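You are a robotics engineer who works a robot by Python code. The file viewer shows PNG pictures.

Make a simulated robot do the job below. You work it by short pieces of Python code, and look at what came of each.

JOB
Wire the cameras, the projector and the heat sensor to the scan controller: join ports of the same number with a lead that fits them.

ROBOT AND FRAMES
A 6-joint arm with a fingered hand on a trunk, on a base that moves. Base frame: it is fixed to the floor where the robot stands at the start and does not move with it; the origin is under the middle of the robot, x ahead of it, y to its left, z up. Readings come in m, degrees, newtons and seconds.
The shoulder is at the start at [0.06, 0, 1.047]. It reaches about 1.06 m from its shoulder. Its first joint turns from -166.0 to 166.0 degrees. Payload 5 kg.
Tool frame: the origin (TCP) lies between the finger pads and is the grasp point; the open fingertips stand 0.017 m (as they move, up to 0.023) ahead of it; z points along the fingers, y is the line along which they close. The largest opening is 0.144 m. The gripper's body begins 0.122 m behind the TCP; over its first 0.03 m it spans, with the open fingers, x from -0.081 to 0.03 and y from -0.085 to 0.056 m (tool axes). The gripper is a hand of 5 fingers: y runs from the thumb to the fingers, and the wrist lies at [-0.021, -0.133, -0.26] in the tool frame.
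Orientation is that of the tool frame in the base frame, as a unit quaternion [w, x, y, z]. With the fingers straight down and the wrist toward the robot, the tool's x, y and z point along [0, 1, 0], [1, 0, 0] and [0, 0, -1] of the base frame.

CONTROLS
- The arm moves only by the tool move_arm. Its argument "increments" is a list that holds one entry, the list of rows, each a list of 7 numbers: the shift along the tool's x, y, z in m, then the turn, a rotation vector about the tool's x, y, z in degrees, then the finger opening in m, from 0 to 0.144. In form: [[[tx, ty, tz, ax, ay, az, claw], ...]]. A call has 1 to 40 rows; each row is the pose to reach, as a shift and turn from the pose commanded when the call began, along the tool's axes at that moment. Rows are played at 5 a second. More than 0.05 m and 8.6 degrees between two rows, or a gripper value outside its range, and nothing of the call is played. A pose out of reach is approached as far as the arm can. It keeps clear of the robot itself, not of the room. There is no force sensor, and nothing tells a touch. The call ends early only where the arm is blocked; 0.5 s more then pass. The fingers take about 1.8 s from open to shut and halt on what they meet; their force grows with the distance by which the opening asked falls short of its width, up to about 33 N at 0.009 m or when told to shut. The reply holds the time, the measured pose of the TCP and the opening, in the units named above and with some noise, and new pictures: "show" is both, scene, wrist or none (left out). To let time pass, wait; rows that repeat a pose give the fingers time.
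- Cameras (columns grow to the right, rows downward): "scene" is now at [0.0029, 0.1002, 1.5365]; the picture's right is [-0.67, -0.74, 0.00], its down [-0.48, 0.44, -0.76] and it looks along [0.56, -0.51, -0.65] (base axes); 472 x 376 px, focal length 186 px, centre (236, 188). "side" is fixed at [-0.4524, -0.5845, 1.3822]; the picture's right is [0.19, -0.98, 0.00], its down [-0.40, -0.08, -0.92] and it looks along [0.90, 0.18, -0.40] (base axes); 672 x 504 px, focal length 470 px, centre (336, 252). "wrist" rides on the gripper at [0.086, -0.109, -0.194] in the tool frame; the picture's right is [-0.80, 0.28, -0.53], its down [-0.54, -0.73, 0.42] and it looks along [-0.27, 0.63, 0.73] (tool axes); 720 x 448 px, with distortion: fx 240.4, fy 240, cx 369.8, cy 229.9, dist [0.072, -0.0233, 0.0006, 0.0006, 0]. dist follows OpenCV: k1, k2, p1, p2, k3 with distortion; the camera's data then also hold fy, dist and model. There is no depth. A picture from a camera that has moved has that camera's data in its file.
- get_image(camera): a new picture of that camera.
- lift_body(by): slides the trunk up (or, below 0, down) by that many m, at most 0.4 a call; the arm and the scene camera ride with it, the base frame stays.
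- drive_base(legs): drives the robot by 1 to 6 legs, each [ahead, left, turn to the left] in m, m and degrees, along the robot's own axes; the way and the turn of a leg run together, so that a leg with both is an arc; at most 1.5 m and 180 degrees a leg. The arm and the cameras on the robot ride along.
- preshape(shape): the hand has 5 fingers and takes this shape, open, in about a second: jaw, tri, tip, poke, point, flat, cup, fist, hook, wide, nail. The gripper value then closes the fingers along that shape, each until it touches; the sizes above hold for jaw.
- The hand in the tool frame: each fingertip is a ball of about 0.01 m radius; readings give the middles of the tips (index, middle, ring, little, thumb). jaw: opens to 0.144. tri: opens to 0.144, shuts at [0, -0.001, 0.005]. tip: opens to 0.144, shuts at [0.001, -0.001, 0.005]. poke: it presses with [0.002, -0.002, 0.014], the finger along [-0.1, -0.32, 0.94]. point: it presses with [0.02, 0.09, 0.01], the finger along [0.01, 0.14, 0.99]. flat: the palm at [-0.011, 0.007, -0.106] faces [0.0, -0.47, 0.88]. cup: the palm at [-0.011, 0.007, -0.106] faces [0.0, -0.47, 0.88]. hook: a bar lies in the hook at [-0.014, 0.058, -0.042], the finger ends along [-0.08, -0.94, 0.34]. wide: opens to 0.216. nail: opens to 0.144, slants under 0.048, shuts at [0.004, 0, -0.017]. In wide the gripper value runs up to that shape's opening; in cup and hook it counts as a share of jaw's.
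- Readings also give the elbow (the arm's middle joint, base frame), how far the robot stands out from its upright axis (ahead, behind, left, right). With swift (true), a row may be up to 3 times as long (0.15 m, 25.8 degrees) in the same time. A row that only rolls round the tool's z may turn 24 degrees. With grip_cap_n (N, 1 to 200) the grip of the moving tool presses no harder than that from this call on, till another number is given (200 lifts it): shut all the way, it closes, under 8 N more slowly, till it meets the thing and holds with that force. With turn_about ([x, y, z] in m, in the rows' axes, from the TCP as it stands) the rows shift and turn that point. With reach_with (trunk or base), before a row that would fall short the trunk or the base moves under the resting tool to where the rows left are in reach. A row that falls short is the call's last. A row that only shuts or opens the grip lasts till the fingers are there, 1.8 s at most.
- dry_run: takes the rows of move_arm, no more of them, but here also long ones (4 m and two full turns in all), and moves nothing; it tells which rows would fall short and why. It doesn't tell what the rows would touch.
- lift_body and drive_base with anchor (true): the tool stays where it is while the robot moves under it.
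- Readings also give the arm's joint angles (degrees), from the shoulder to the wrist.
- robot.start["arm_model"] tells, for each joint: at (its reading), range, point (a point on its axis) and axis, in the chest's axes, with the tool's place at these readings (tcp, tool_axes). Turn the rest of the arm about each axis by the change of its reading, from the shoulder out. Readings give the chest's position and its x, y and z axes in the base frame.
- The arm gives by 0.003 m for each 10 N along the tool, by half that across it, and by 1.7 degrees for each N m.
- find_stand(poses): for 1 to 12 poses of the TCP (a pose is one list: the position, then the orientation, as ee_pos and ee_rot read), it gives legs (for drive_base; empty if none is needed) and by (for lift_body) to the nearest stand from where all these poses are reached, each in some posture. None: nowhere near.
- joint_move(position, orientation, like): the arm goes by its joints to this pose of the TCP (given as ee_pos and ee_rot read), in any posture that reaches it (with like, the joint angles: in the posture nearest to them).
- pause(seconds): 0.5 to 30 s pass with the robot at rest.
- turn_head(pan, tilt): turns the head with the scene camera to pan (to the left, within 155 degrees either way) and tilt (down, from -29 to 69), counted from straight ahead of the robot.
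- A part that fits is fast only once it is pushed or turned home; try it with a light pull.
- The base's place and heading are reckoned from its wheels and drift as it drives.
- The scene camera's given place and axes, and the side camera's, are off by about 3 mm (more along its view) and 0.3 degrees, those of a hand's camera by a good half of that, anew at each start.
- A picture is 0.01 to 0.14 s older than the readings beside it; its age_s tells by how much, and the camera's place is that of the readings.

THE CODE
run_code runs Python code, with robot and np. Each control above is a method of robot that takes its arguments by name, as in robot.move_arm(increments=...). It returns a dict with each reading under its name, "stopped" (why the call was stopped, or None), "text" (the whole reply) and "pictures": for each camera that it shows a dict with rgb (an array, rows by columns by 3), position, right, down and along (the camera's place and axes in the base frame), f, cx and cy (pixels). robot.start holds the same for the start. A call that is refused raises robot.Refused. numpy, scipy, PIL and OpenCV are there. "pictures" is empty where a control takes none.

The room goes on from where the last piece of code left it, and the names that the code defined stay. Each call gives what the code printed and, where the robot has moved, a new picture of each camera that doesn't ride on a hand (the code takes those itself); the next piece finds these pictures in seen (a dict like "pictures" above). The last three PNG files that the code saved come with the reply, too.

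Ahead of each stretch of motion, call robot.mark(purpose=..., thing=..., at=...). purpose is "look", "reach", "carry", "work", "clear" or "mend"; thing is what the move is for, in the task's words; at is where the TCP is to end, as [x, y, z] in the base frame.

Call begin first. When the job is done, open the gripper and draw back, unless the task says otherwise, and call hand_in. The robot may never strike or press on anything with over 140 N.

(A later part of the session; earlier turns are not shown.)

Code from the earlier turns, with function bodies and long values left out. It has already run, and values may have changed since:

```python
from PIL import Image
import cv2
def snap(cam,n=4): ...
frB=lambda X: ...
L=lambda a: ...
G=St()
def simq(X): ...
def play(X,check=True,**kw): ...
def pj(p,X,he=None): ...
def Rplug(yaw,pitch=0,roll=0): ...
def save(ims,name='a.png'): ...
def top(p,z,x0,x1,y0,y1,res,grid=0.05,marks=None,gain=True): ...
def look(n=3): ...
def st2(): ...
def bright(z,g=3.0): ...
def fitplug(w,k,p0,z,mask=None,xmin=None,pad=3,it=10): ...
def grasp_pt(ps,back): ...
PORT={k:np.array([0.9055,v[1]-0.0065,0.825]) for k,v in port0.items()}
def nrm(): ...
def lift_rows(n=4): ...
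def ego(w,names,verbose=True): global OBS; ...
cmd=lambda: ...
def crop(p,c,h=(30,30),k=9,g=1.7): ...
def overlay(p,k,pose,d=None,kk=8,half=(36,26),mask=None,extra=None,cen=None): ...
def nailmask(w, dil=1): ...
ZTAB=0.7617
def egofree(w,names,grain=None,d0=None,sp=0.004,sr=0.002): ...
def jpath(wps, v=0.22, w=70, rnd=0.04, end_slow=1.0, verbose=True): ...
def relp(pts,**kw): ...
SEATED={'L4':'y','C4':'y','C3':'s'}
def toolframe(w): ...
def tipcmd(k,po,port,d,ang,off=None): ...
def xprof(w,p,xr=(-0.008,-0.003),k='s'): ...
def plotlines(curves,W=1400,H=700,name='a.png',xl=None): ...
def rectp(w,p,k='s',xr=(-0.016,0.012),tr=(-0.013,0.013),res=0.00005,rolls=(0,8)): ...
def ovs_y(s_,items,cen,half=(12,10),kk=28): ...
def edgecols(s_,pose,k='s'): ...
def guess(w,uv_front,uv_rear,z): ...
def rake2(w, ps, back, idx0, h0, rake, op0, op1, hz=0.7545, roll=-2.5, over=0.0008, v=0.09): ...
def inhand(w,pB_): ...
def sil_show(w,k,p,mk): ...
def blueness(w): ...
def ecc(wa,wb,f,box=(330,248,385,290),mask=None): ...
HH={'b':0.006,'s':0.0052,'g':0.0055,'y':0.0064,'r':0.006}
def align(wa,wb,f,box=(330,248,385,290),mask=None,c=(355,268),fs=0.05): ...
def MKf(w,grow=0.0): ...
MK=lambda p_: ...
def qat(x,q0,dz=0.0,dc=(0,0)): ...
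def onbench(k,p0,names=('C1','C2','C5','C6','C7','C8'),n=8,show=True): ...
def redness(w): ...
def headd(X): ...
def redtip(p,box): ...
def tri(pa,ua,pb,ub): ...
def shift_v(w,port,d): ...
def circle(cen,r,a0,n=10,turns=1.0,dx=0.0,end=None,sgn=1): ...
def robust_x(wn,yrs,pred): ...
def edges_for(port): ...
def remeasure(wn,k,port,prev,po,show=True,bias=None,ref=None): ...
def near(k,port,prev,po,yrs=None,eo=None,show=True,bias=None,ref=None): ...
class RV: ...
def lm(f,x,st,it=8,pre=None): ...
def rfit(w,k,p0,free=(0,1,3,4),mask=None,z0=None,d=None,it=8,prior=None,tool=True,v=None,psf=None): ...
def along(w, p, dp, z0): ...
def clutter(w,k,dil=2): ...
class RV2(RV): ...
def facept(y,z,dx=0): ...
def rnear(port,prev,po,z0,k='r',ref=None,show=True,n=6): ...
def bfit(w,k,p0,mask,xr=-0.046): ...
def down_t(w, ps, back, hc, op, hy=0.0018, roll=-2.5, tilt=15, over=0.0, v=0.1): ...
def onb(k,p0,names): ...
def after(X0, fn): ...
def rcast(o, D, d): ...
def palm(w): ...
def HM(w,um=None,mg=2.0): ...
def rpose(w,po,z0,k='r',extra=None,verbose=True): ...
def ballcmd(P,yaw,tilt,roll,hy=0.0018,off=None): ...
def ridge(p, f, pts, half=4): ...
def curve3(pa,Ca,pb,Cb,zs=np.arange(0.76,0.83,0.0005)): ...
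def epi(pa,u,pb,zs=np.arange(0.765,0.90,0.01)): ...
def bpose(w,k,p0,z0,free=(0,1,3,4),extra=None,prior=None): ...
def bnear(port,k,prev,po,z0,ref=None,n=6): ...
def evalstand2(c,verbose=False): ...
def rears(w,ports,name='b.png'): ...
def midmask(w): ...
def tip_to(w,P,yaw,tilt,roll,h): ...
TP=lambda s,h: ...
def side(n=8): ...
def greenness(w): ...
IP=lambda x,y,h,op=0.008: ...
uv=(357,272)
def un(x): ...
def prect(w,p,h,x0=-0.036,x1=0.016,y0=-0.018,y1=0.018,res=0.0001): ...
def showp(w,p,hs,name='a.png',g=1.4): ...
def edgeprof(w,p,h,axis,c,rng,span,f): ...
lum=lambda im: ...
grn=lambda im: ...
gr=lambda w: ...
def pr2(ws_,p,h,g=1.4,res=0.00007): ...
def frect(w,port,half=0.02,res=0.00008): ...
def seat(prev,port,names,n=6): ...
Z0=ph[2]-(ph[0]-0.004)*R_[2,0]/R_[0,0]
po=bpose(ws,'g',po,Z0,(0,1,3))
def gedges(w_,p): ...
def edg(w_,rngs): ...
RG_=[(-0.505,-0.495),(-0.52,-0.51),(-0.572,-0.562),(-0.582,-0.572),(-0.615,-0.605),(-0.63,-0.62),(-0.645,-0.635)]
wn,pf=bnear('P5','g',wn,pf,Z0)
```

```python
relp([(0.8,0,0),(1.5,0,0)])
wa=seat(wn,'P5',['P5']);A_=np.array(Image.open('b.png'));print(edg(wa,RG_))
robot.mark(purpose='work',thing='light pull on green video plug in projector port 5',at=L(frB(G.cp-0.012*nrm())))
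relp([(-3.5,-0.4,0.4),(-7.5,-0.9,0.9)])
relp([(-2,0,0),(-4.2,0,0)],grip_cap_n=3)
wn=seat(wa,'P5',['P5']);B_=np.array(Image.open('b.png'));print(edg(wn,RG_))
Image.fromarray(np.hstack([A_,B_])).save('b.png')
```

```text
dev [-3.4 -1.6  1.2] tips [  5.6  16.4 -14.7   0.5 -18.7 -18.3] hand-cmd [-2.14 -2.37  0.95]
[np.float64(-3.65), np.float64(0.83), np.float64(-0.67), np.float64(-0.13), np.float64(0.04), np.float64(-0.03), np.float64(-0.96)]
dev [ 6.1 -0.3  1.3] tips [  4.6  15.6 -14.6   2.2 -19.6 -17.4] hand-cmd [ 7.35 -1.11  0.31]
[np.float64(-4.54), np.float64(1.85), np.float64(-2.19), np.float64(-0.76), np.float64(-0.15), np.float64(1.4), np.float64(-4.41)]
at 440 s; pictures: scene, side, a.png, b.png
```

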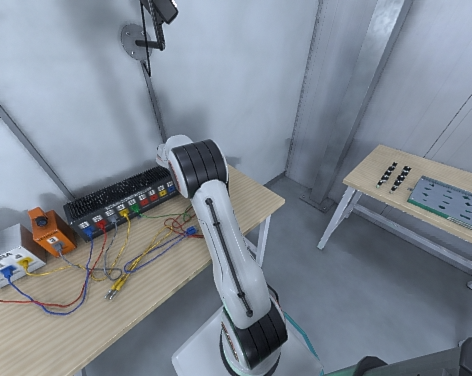

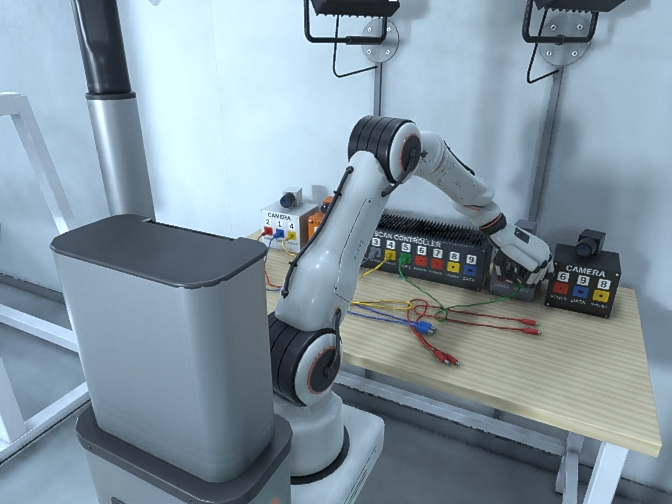

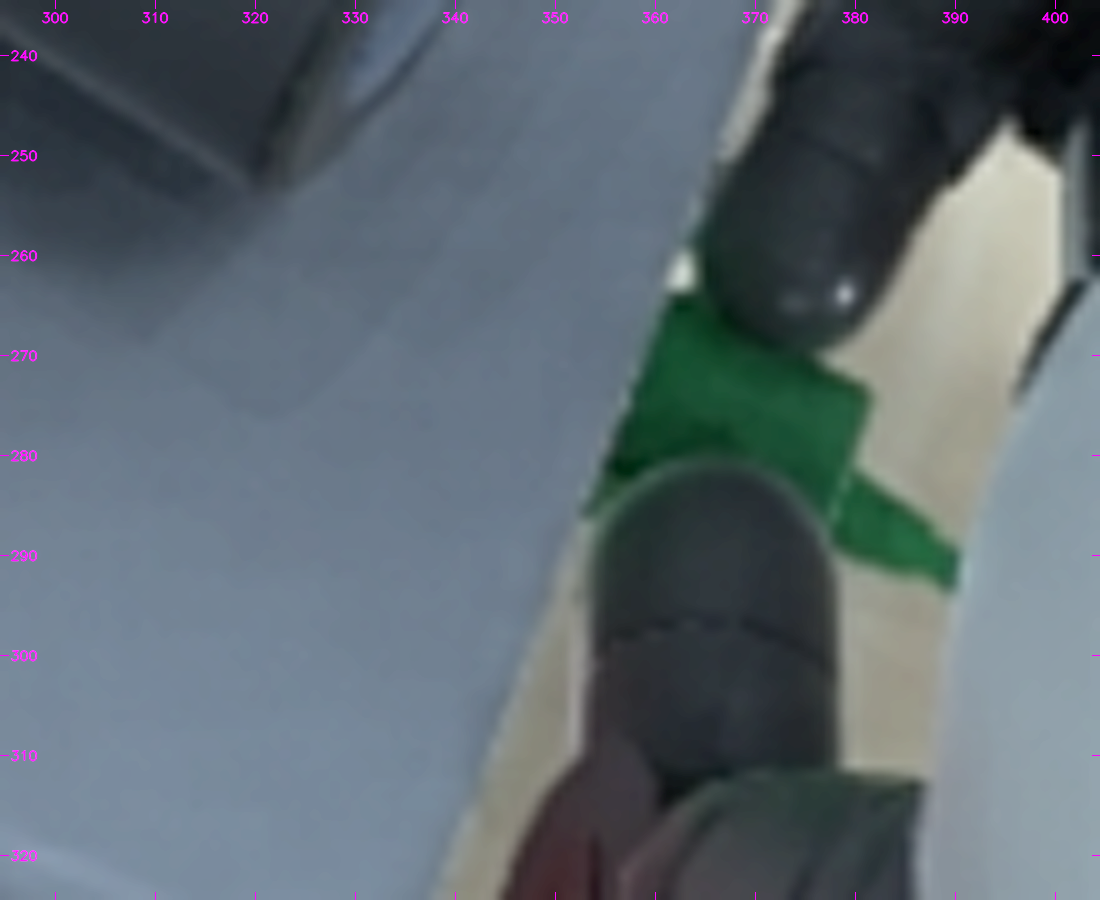

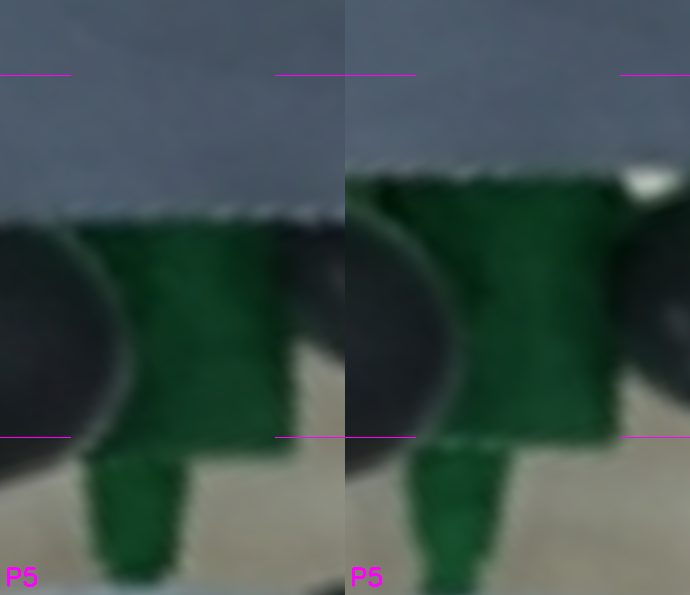

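```python
SEATED['P5']='g'
s_=side(12);save([crop(s_,(475,325),(85,50),8,1.15)],'a.png')
sc=snap('scene',10);Image.fromarray(top(sc,ZTAB+0.003,0.52,0.92,-0.72,-0.22,0.0004)).save('b.png')
Image.fromarray(top(s_,ZTAB+0.003,0.52,0.92,-0.72,-0.22,0.0004)).save('c.png')
```

```text
at 440 s; pictures: a.png, b.png, c.png
```

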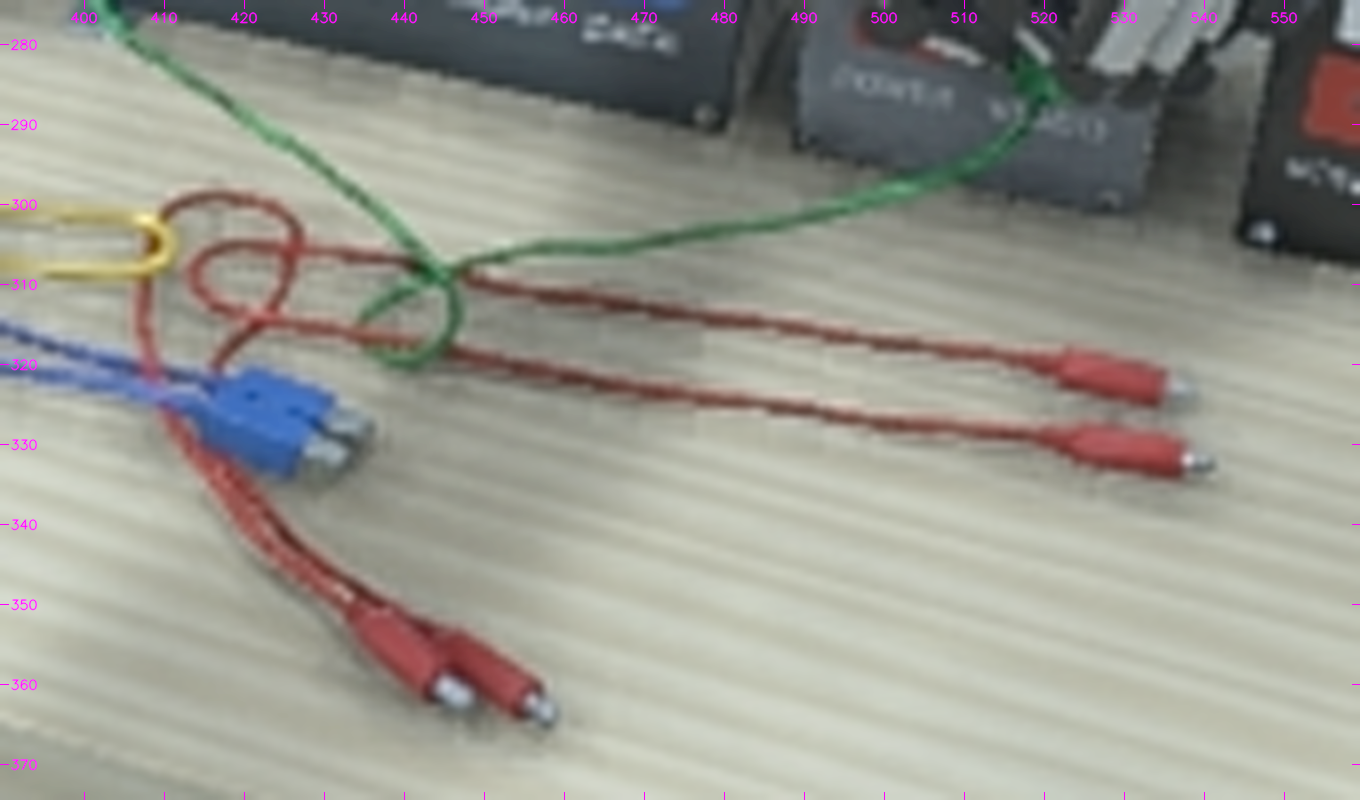

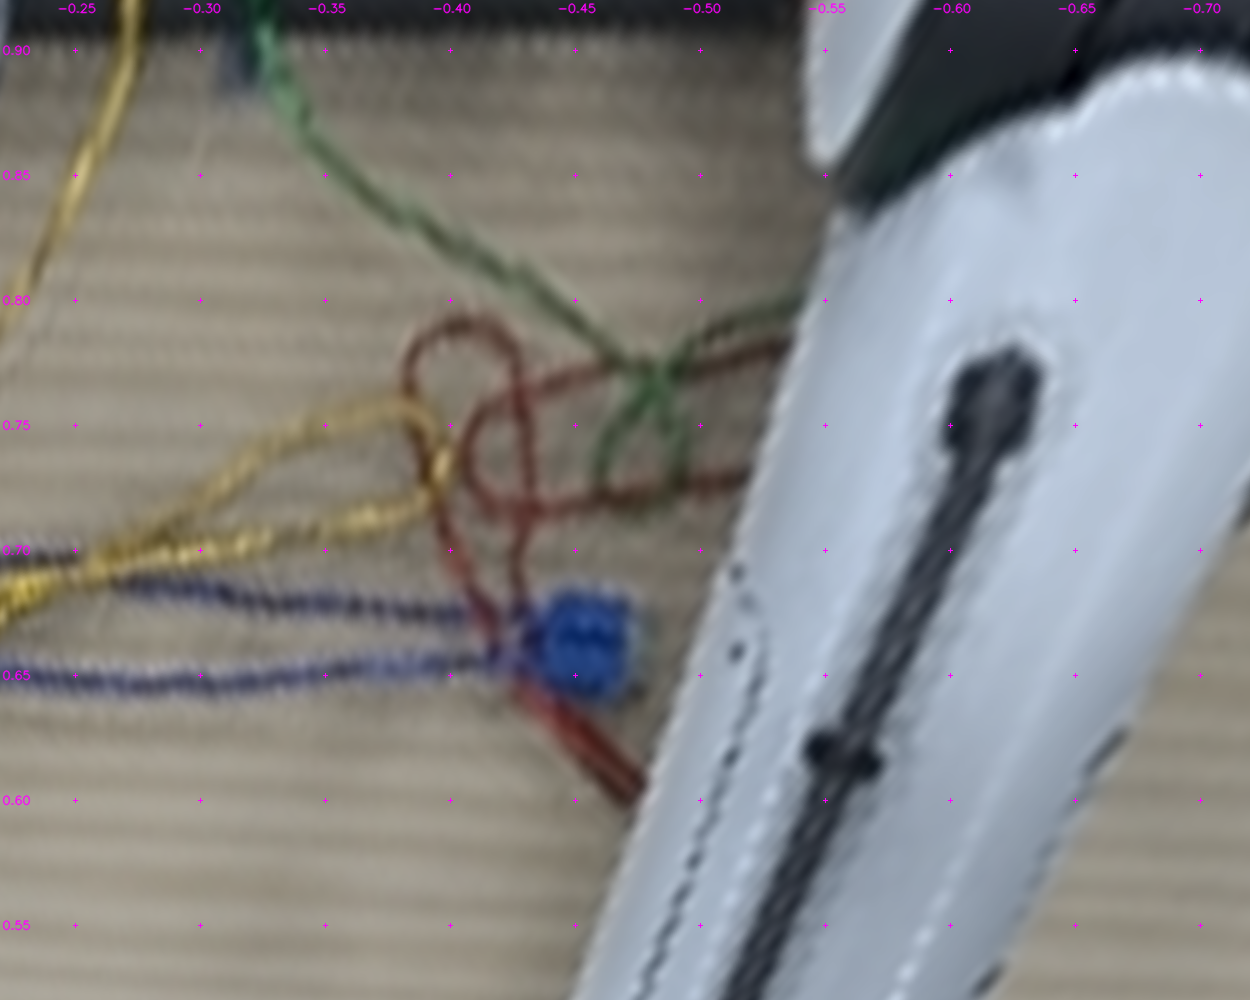

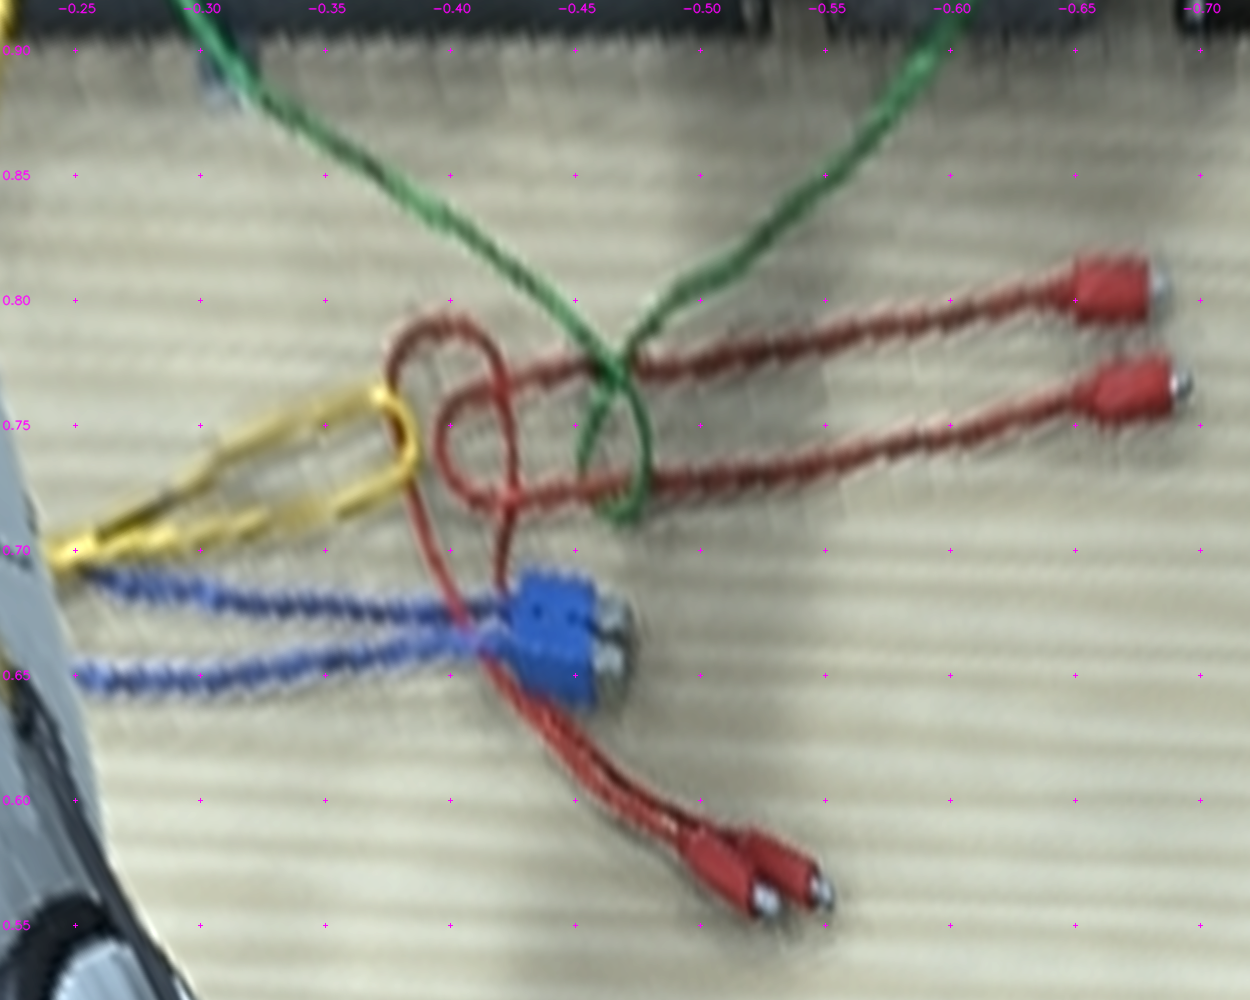

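```python
zr=ZTAB+HH['r']
gN=guess(s_,(537.3,331.6),(523.8,329.9),zr);gF=guess(s_,(535.0,322.4),(521.8,320.4),zr);print(gN,gF)
pN=np.array([gN[0],gN[1],zr,gN[2],0,0]);pF=np.array([gF[0],gF[1],zr,gF[2],0,0])
try:
    pN,r1_=fitplug(s_,'r',pN,zr);pF,r2_=fitplug(s_,'r',pF,zr);print(pN,r1_,pF,r2_)
except Exception as e: print(e)
save([overlay(s_,'r',pN,kk=14,half=(20,14)),overlay(s_,'r',pF,kk=14,half=(20,14))],'a.png')
g=grasp_pt(pN,0.018);OFF=np.array([0.003,-0.001,-0.0008])
hv=ballcmd([g[0],g[1],ZTAB+0.045],-48,13,-1);print(hv)
c0=cmd()
X=after(np.array([[*c0,0.027]]),lambda:jpath([[c0[0]-0.012,c0[1],c0[2]+0.03,*c0[3:],0.027],[0.80,-0.655,0.835,-25,13,-1,0.027],[*hv,0.027]],v=0.15,w=50,rnd=0.03))
print(X.round(3))
```

```text
[  0.7618  -0.6877 -76.9453] [  0.8015  -0.6788 -80.4892]
[  0.7609  -0.6873   0.768  -78.3987   0.       0.    ] (2.67, 7.08) [  0.799   -0.6789   0.768  -84.1763   0.       0.    ] (2.12, 4.83)
[  0.7525  -0.67     0.7898 -48.      13.      -1.    ]
rows 10 max turn 8.2 tilt 13.0 13.0 roll -1.0 -1.0 {'err': np.float64(0.0), 'smin': np.float64(0.093), 'dq': array([1., 2., 0., 1., 1., 6., 4.]), 'q': array([ 15.,  34.,   0.,  88., -66.,  90., 117.]), 'lo': array([ 12.,  28.,   0.,  88., -66.,  58.,  94.]), 'hi': array([ 15.,  34.,   0.,  90., -63.,  90., 117.])}
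[[  0.885  -0.629   0.811  -0.057  13.476  -1.392   0.027]
 [  0.883  -0.629   0.815  -0.05   13.469  -1.399   0.027]
 [  0.878  -0.629   0.828  -0.113  13.456  -1.396   0.027]
 [  0.86   -0.634   0.838  -4.553  13.308  -1.042   0.027]
 [  0.838  -0.642   0.838 -11.9    13.091  -0.739   0.027]
 [  0.816  -0.649   0.835 -19.653  12.967  -0.707   0.027]
 [  0.795  -0.656   0.827 -27.9    12.909  -0.644   0.027]
 [  0.777  -0.662   0.813 -36.109  12.858  -0.578   0.027]
 [  0.763  -0.667   0.8   -42.688  12.881  -0.711   0.027]
 [  0.755  -0.669   0.792 -46.668  12.961  -0.913   0.027]
 [  0.753  -0.67    0.79  -48.     13.     -1.      0.027]]
at 440 s; pictures: a.png
```

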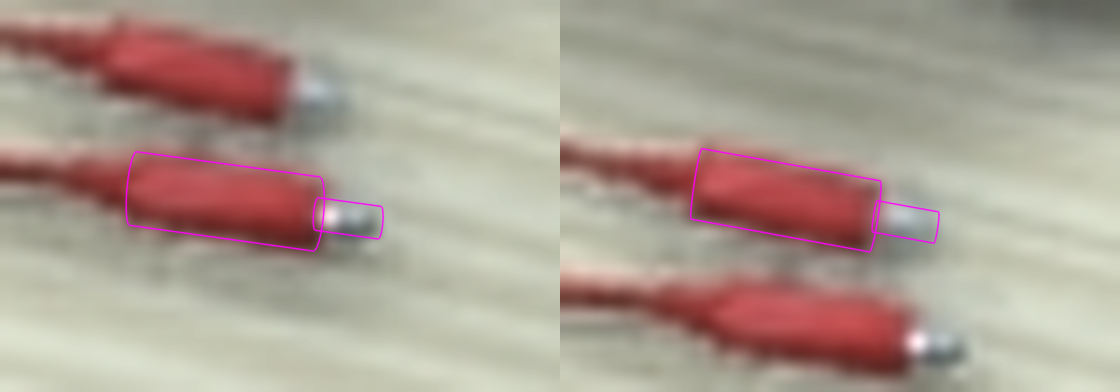

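```python
robot.mark(purpose='clear',thing='green video plug in projector port 5',at=L(frB(X[2][:3])))
play(X[:1],grip_cap_n=5)
robot.mark(purpose='reach',thing='red power lead, first plug',at=L(frB(hv[:3])))
play(X[1:])
w1=look(10);st2()
egofree(w1,['R6','R9','R8'],sr=0.0012)
Image.fromarray(bright(w1['rgb'],1.5)).resize((1440,896),Image.BICUBIC).save('b.png')
save([top(w1,zr,0.70,0.86,-0.73,-0.57,0.0002,grid=0.01)],'a.png')
```

```text
t 444.0 tcp [ 0.7556 -0.6709  0.7895] [-47.66  12.75  -0.87] dev mm [ 3.1 -0.9 -0.3] [ 0.34 -0.25  0.13] open 0.028 tips [  3.4  23.6 -15.4   2.4 -24.9 -18.1]
249 corr [0.39 0.87 0.52] [-0.   -0.    0.05] sig [0.2424 0.1964 0.3901] res [ 1.   0.1 -1.7 -0.5  0.7  0.4]
at 444 s; pictures: scene, side, b.png, a.png
```

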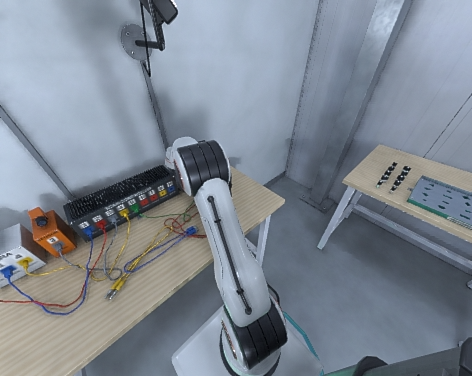

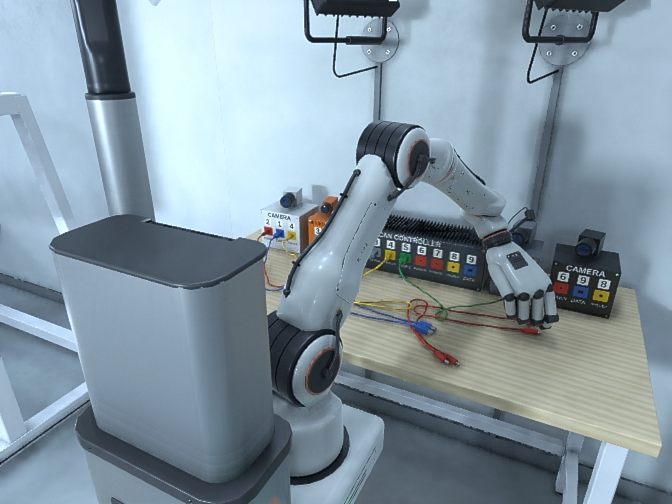

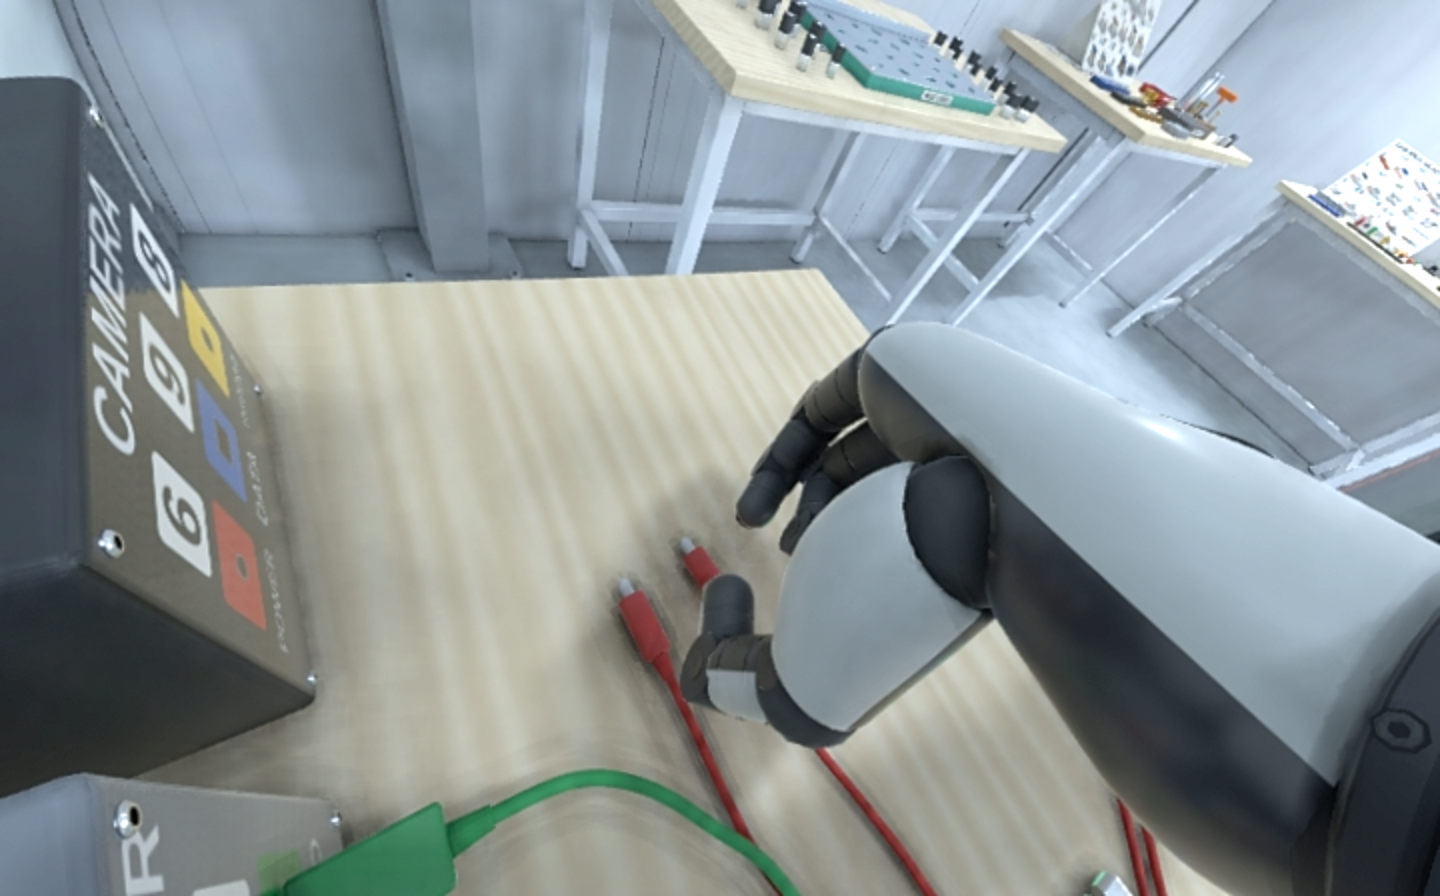

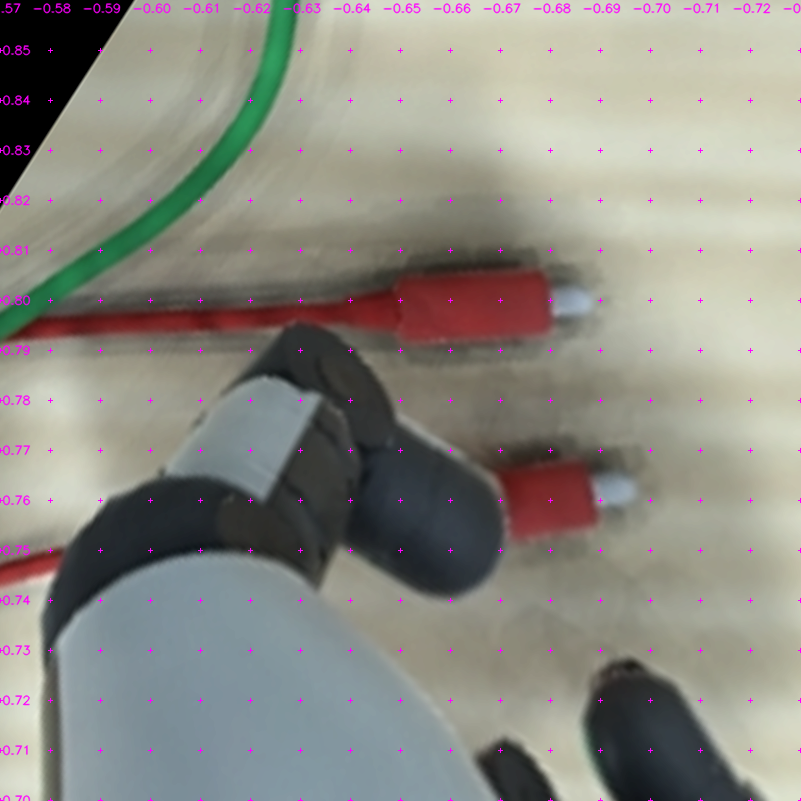

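```python
pN,rm=bfit(w1,'r',np.array([0.7612,-0.6888,zr,-80,0,0]),nailmask(w1,2));print(pN,rm)
pF,rm=bfit(w1,'r',np.array([0.7995,-0.680,zr,-87,0,0]),nailmask(w1,2));print(pF,rm)
pz=pN.copy();g=grasp_pt(pN,0.0168);pz[3]=-47;pz[:3]=g+0.0168*Rplug(pz[3])[:,0]
X=down_t(w1,pz,back=0.0168,hc=0.011,op=0.028,roll=1.5,tilt=13,v=0.06,hy=0.001)
print(X[-1],len(X),simq(X))
robot.mark(purpose='reach',thing='red power lead, first plug',at=L(frB(X[-1][:3])))
play(X,grip_cap_n=5)
w2=look(6);st2()
save([crop(w2,(357,285),(60,55),8,1.6)],'a.png')
```

```text
[  0.7614  -0.6875   0.768  -82.2274   0.       0.    ] (4.68, 1.42)
[  0.7996  -0.6788   0.768  -86.8653   0.       0.    ] (4.69, 1.75)
[  0.7554  -0.6698   0.7554 -47.3713  13.1692   1.4064   0.028 ] 7 {'err': np.float64(0.0001), 'smin': np.float64(0.099), 'dq': array([0., 1., 0., 1., 1., 2., 1.]), 'q': array([ 16.,  35.,   0.,  90., -63.,  84., 121.]), 'lo': array([ 15.,  34.,   0.,  87., -66.,  84., 116.]), 'hi': array([ 16.,  35.,   0.,  90., -63.,  90., 121.])}
t 445.9 tcp [ 0.7598 -0.672   0.7558] [-47.24  12.95   1.29] dev mm [ 4.4 -2.2  0.4] [ 0.13 -0.22 -0.11] open 0.028 tips [  3.4  23.6 -15.4   2.4 -24.9 -18.1]
at 446 s; pictures: scene, side, a.png
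```

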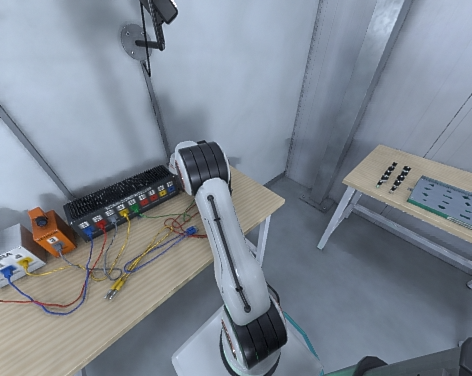

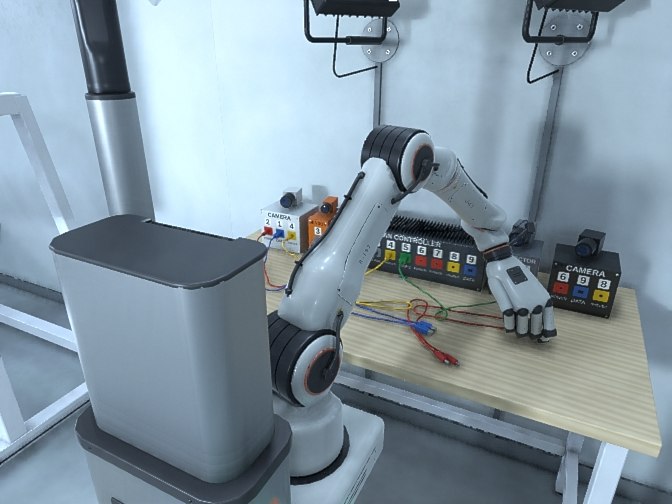

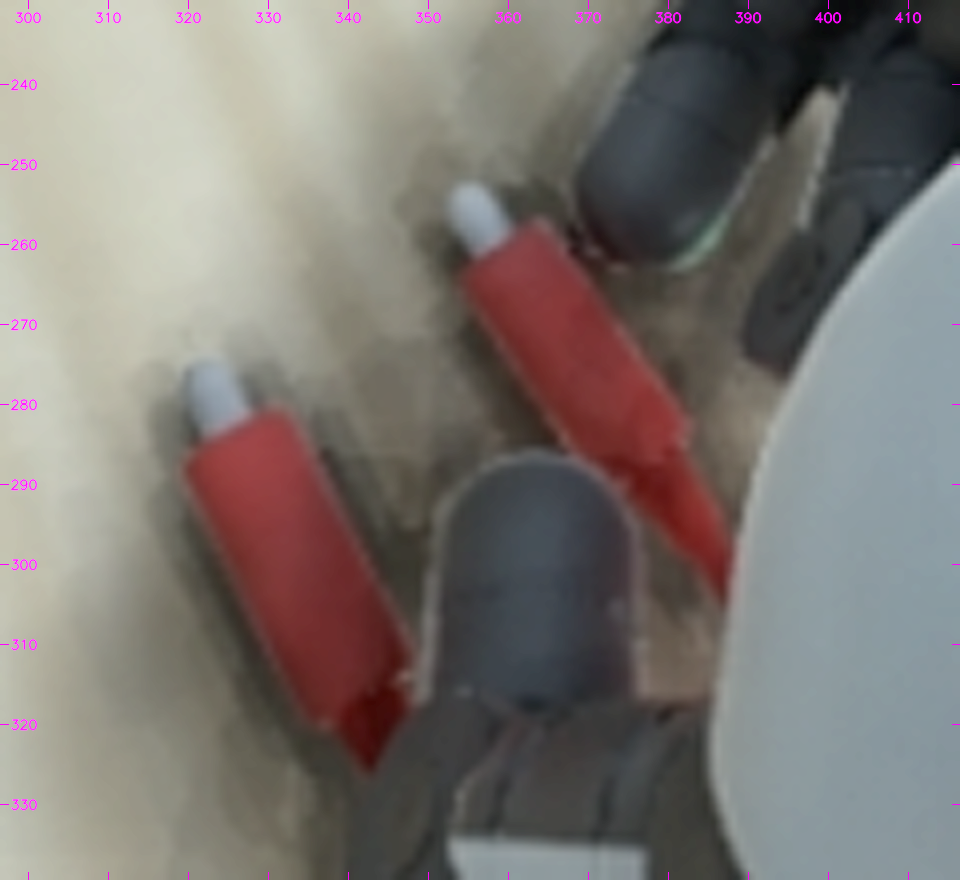

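```python
c0=cmd();c0[:3]-=0.0025*Rplug(-47)[:,0]
play([[*c0,0.024],[*c0,0.0]],grip_cap_n=5)
play([[*c0,0.0]],grip_cap_n=14)
w3=look(8);st2()
save([crop(w3,(357,280),(45,45),10,1.6)],'a.png')
```

```text
t 448.2 tcp [ 0.7585 -0.6692  0.756 ] [-47.24  12.9    1.4 ] dev mm [ 4.8 -1.3  0.6] [ 0.13 -0.27 -0.01] open 0.0055 tips [  5.8  11.  -15.8   3.  -16.  -18. ]
at 448 s; pictures: scene, side, a.png
```

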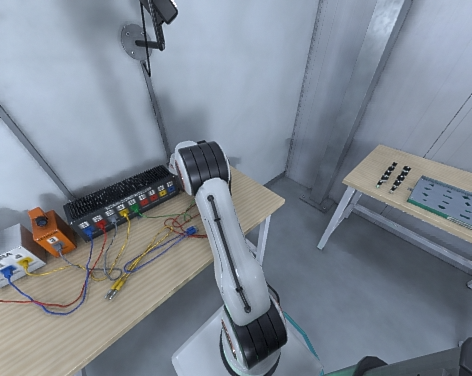

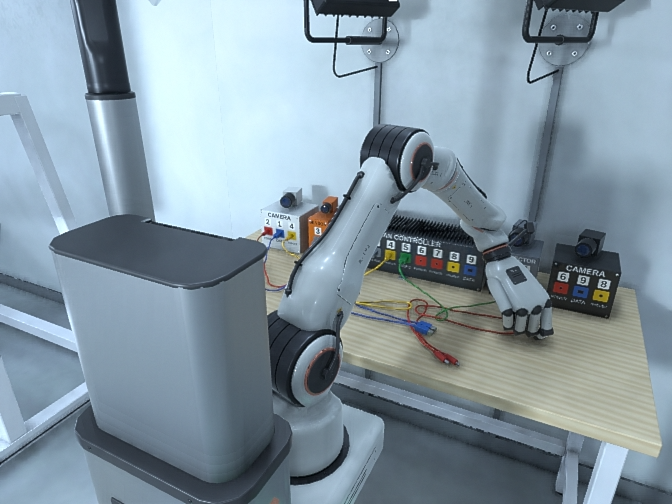

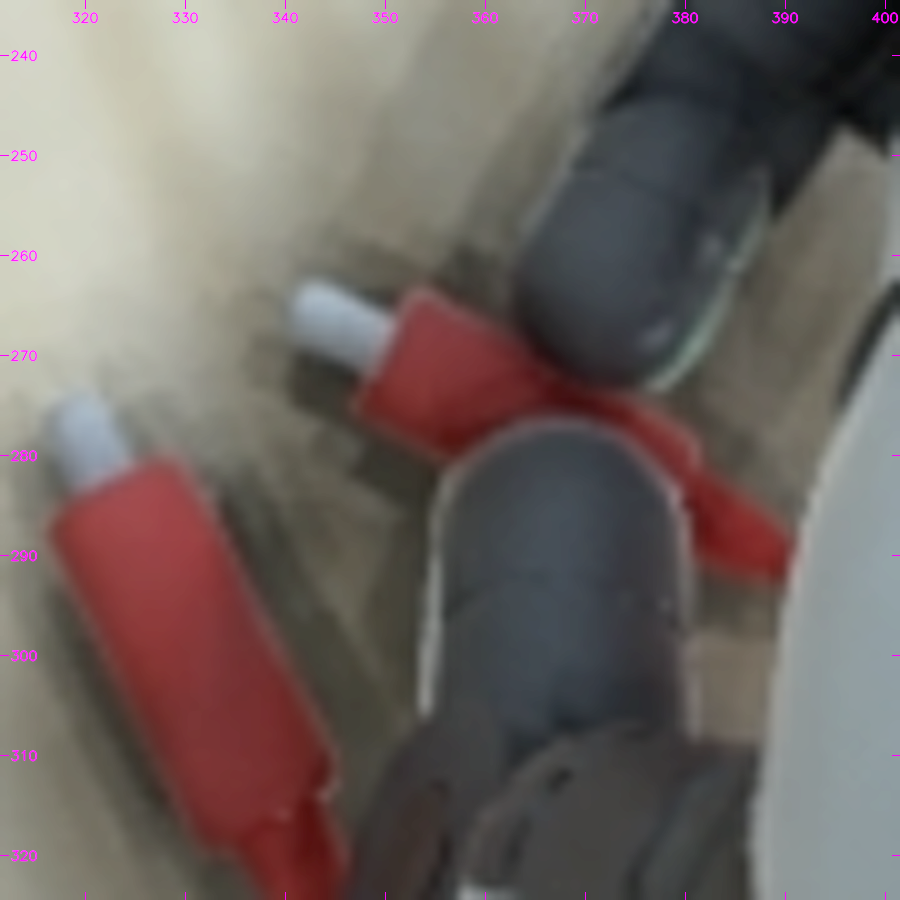

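```python
p0=guess(w3,(350.5,269.8),(377,283.5),zr);p0=np.array([p0[0],p0[1],zr,p0[2],0,0]);print(p0)
w3,p3,ph,Z0=onb('r',p0,['R6','R9','R8']);wb=w3
po,pc0=rpose(w3,ph,Z0);po_b=po.copy()
save([overlay(w3,'r',p3,kk=10,half=(36,30),cen=uv),crop(w3,uv,(36,30),10,1.6)],'a.png')
s_=side(10);sc=snap('scene',10)
save([crop(s_,(450,285),(60,45),7,1.15),crop(sc,(160,212),(35,26),12,1.15)[:624]if 0 else cv2.resize(crop(sc,(160,212),(35,26),12,1.15),(848,630))],'b.png')
```

```text
[  0.7721  -0.6815   0.768  -49.9281   0.       0.    ]
t 448.2 tcp [ 0.7585 -0.6692  0.756 ] [-47.24  12.9    1.4 ] dev mm [ 4.8 -1.3  0.6] [ 0.13 -0.27 -0.01] open 0.0055 tips [  5.8  11.  -15.8   3.  -16.  -18. ]
252 corr [-1.06 -0.25 -0.69] [-0.    0.    0.02] sig [0.2151 0.1481 0.3367] res [ 0.6  0.  -1.1 -0.1  0.5  0.1]
hand [ 0.7572 -0.6706  0.7547] plug [  0.7717  -0.6823   0.768  -51.7205   0.       0.    ] (5.4, 1.34) in hand [20.96  3.1   8.79] [ -4.6 -12.8  -2.4] z0 12.66
in hand [20.89  3.03  8.81] [ -3.6 -12.8] colour pitch -11.9 +- 0.5 (6.71, 2.94)
at 448 s; pictures: a.png, b.png
```

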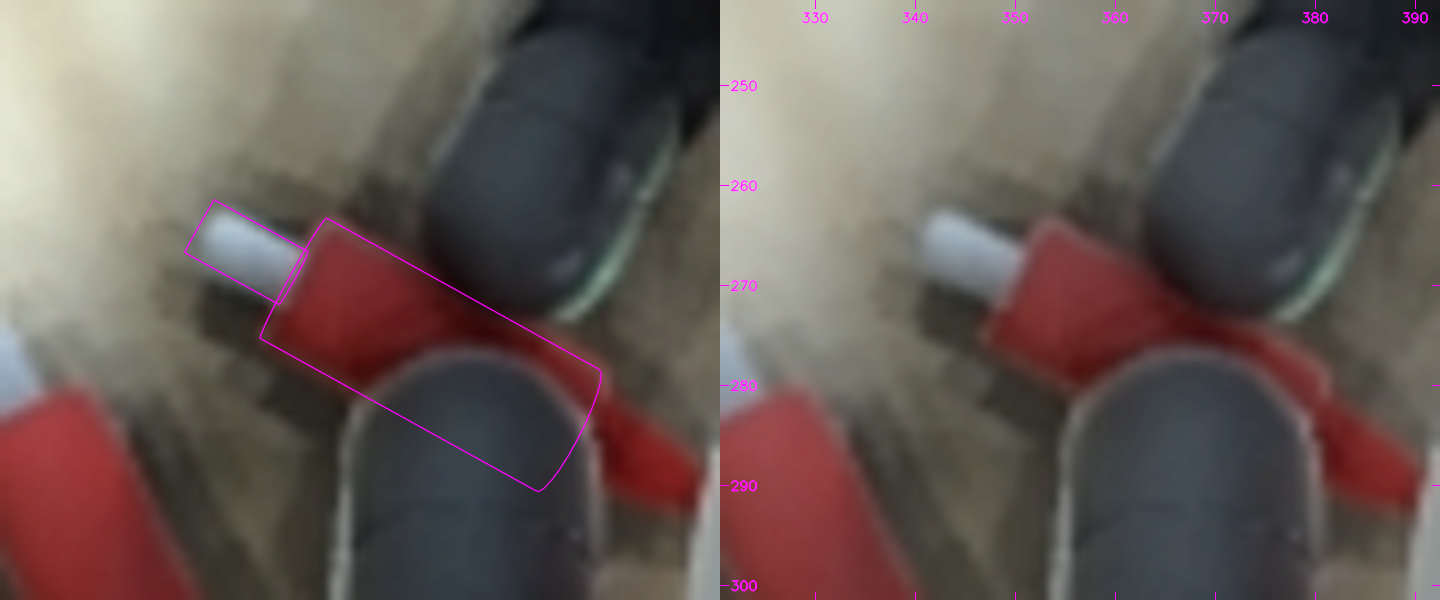

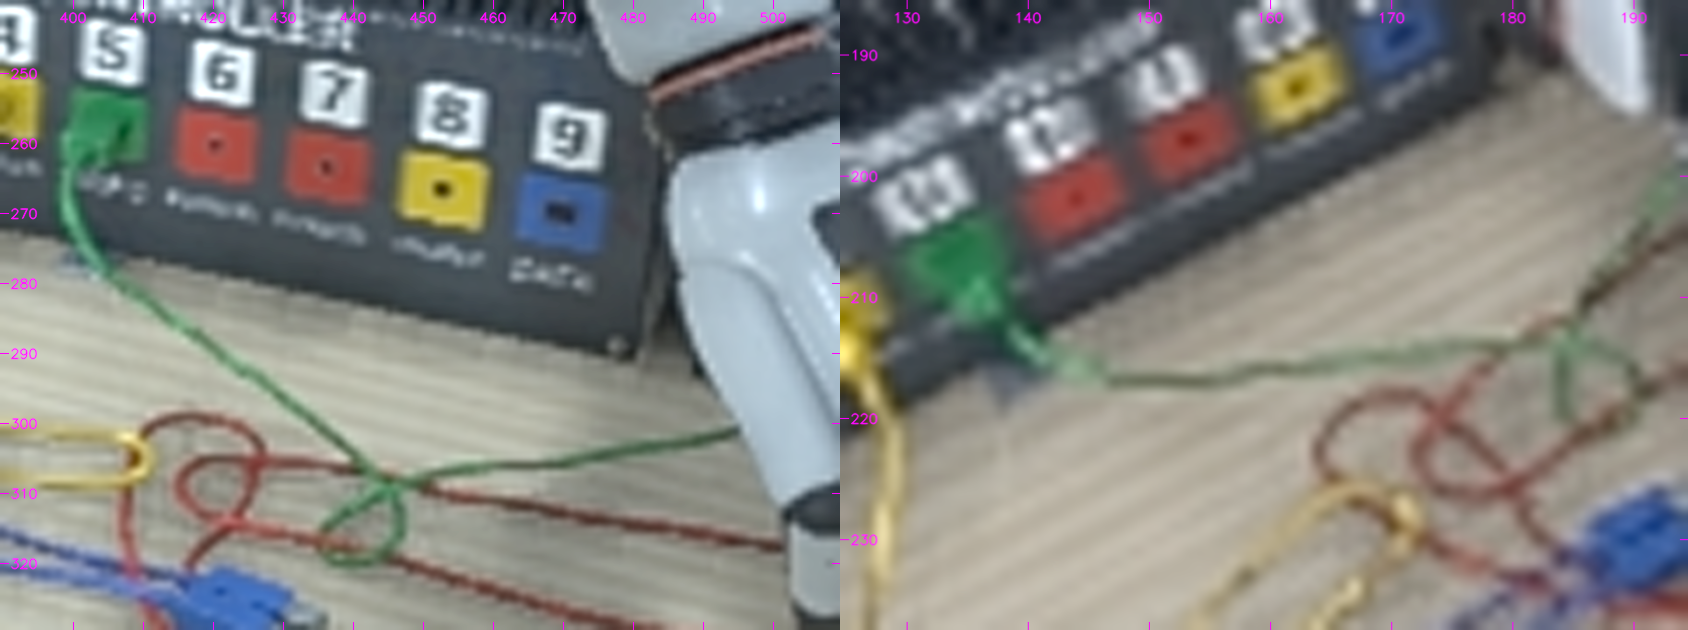

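```python
print(pj(sc,PORT['C6']),pj(sc,PORT['C7']),pj(sc,PORT['C8']))
offs=np.array([143.9,201.7])-pj(sc,PORT['C6']);print(offs)
Ca=np.array([(399.5,263),(399,269),(402,276),(410,283),(420,290),(430,297),(440,305)],float)
Cb=np.array([(136,210),(137.5,211.5),(141,215),(146,216.7),(152,217),(160,216),(170,214.8),(180,213.8),(185,213.5)])-offs
print(curve3(s_,Ca,sc,Cb).round(3))
po[5]=-11.0
OFF=np.array([0.0019,-0.0012,-0.0008])
t=tipcmd('r',po,'C6',(-70,0,14),(0,0,0));print(t)
c0=cmd()
X=after(np.array(lift_rows(2)),lambda:jpath([[c0[0],c0[1]+0.015,c0[2]+0.055,c0[3]+5,c0[4],c0[5],0],[t[0]-0.025,t[1]-0.12,t[2]+0.012,-12,t[4],8,0],[*t,0]],v=0.16,w=50,rnd=0.05))
print(X.round(3))
t2=tipcmd('r',po,'C6',(10,0,0),(0,0,0));print(after(X,lambda:jpath([[*t2,0]]))[-1])
```

```text
[141.9859 202.2972] [151.5493 197.6179] [160.6145 193.1825]
[ 1.9141 -0.5972]
[[ 0.858 -0.311  0.824  0.044]
 [ 0.838 -0.318  0.815  0.059]
 [ 0.836 -0.328  0.797  0.391]
 [ 0.823 -0.356  0.788  0.061]
 [ 0.808 -0.389  0.782  0.032]
 [ 0.796 -0.421  0.775  0.057]
 [ 0.788 -0.451  0.763  0.03 ]]
[ 0.8091 -0.3566  0.8216  3.8432 13.3823 10.0732]
rows 14 max turn 5.4 tilt 12.0 13.0 roll 1.0 10.0 {'err': np.float64(0.0), 'smin': np.float64(0.101), 'dq': array([3., 3., 0., 3., 1., 3., 2.]), 'q': array([-10.,  17.,   0., 105., -53.,  64., 104.]), 'lo': array([-10.,  16.,   0.,  90., -64.,  64., 104.]), 'hi': array([ 15.,  34.,   0., 106., -53.,  85., 119.])}
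[[  0.754  -0.668   0.763 -47.371  13.169   1.406   0.   ]
 [  0.754  -0.668   0.771 -47.371  13.169   1.406   0.   ]
 [  0.754  -0.666   0.777 -46.678  13.151   1.414   0.   ]
 [  0.754  -0.659   0.793 -44.56   13.125   1.425   0.   ]
 [  0.757  -0.637   0.809 -39.879  12.812   2.005   0.   ]
 [  0.761  -0.608   0.816 -34.631  12.458   3.028   0.   ]
 [  0.767  -0.578   0.82  -29.49   12.291   4.165   0.   ]
 [  0.772  -0.548   0.824 -24.351  12.357   5.321   0.   ]
 [  0.777  -0.519   0.828 -19.222  12.634   6.459   0.   ]
 [  0.782  -0.489   0.83  -14.314  12.944   7.44    0.   ]
 [  0.788  -0.459   0.831  -9.758  13.15    8.221   0.   ]
 [  0.794  -0.429   0.829  -5.587  13.21    8.826   0.   ]
 [  0.8    -0.399   0.826  -1.672  13.219   9.342   0.   ]
 [  0.805  -0.376   0.823   1.408  13.289   9.75    0.   ]
 [  0.808  -0.361   0.822   3.238  13.358   9.993   0.   ]
 [  0.809  -0.357   0.822   3.843  13.382  10.073   0.   ]]
rows 5 max turn 0.1 tilt 13.0 13.0 roll 10.0 10.0 {'err': np.float64(0.0001), 'smin': np.float64(0.1), 'dq': array([0., 4., 0., 6., 0., 1., 2.]), 'q': array([ -9.,  29.,   0.,  89., -52.,  67., 100.]), 'lo': array([-10.,  17.,   0.,  89., -53.,  64., 100.]), 'hi': array([ -9.,  29.,   0., 105., -52.,  67., 104.])}
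[ 0.8891 -0.3561  0.8076  3.8432 13.3823 10.0732  0.    ]
at 448 s; pictures: none, as the robot has not moved
```

```python
po[5]=-17.5
t=tipcmd('r',po,'C6',(-70,0,5),(0,0,0));print(t)
X=after(np.array(lift_rows(2)),lambda:jpath([[c0[0],c0[1]+0.015,c0[2]+0.055,c0[3]+5,c0[4],c0[5]+1,0],[t[0]-0.025,t[1]-0.12,t[2]+0.018,-12,t[4],12,0],[*t,0]],v=0.16,w=50,rnd=0.05))
t2=tipcmd('r',po,'C6',(10,0,0),(0,0,0));after(X,lambda:jpath([[*t2,0]]))
robot.mark(purpose='carry',thing='red power lead to scan controller port 6',at=L(frB(t[:3])))
play(X)
ws=look(10);st2();ego(ws,['C6','C7','C8'])
pn,pc=rpose(ws,po,Z0)
align(wb,ws,redness,box=(338,256,392,294),mask=HM(ws)|HM(wb))
save([overlay(toolframe(ws),'r',pn,kk=10,half=(36,30),cen=uv),crop(ws,uv,(36,30),10,1.6)],'a.png')
Image.fromarray(bright(ws['rgb'],1.5)).resize((1440,896),Image.BICUBIC).save('b.png')
```

```text
[ 0.8091 -0.3551  0.8124  3.942  13.8073 16.56  ]
rows 14 max turn 5.5 tilt 12.0 14.0 roll 2.0 17.0 {'err': np.float64(0.0), 'smin': np.float64(0.101), 'dq': array([2., 4., 0., 3., 2., 3., 2.]), 'q': array([ -7.,  16.,   0., 106., -44.,  59., 100.]), 'lo': array([ -7.,  15.,   0.,  90., -63.,  59., 100.]), 'hi': array([ 15.,  34.,   0., 107., -44.,  85., 119.])}
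rows 5 max turn 0.1 tilt 14.0 14.0 roll 17.0 17.0 {'err': np.float64(0.0001), 'smin': np.float64(0.101), 'dq': array([0., 4., 0., 6., 0., 2., 2.]), 'q': array([ -6.,  28.,   0.,  90., -44.,  63.,  95.]), 'lo': array([ -7.,  16.,   0.,  90., -44.,  59.,  95.]), 'hi': array([ -6.,  28.,   0., 106., -44.,  63., 100.])}
t 451.9 tcp [ 0.8107 -0.3559  0.8129] [ 4.11 13.66 16.55] dev mm [ 1.6 -0.8  0.5] [ 0.17 -0.15 -0.01] open 0.004 tips [  5.8  11.  -15.8   3.6 -14.2 -17.2]
resid [('C6', [0.04, -0.0], 0.1), ('C7', [-0.03, 0.04], 0.11), ('C8', [-0.01, -0.03], 0.1)]
corr mm [-0.8  -0.02 -0.57] [-0.004  0.017  0.019] face [0.9068 0.3583 0.8207] [45.1  46.01 48.14 44.99]
in hand [20.78  3.92  8.84] [ -0.4 -12.8] colour pitch -16.2 +- 0.5 (4.81, 4.11)
shift [-0.27 -0.08] turn -3.49
at 452 s; pictures: scene, side, a.png, b.png
```

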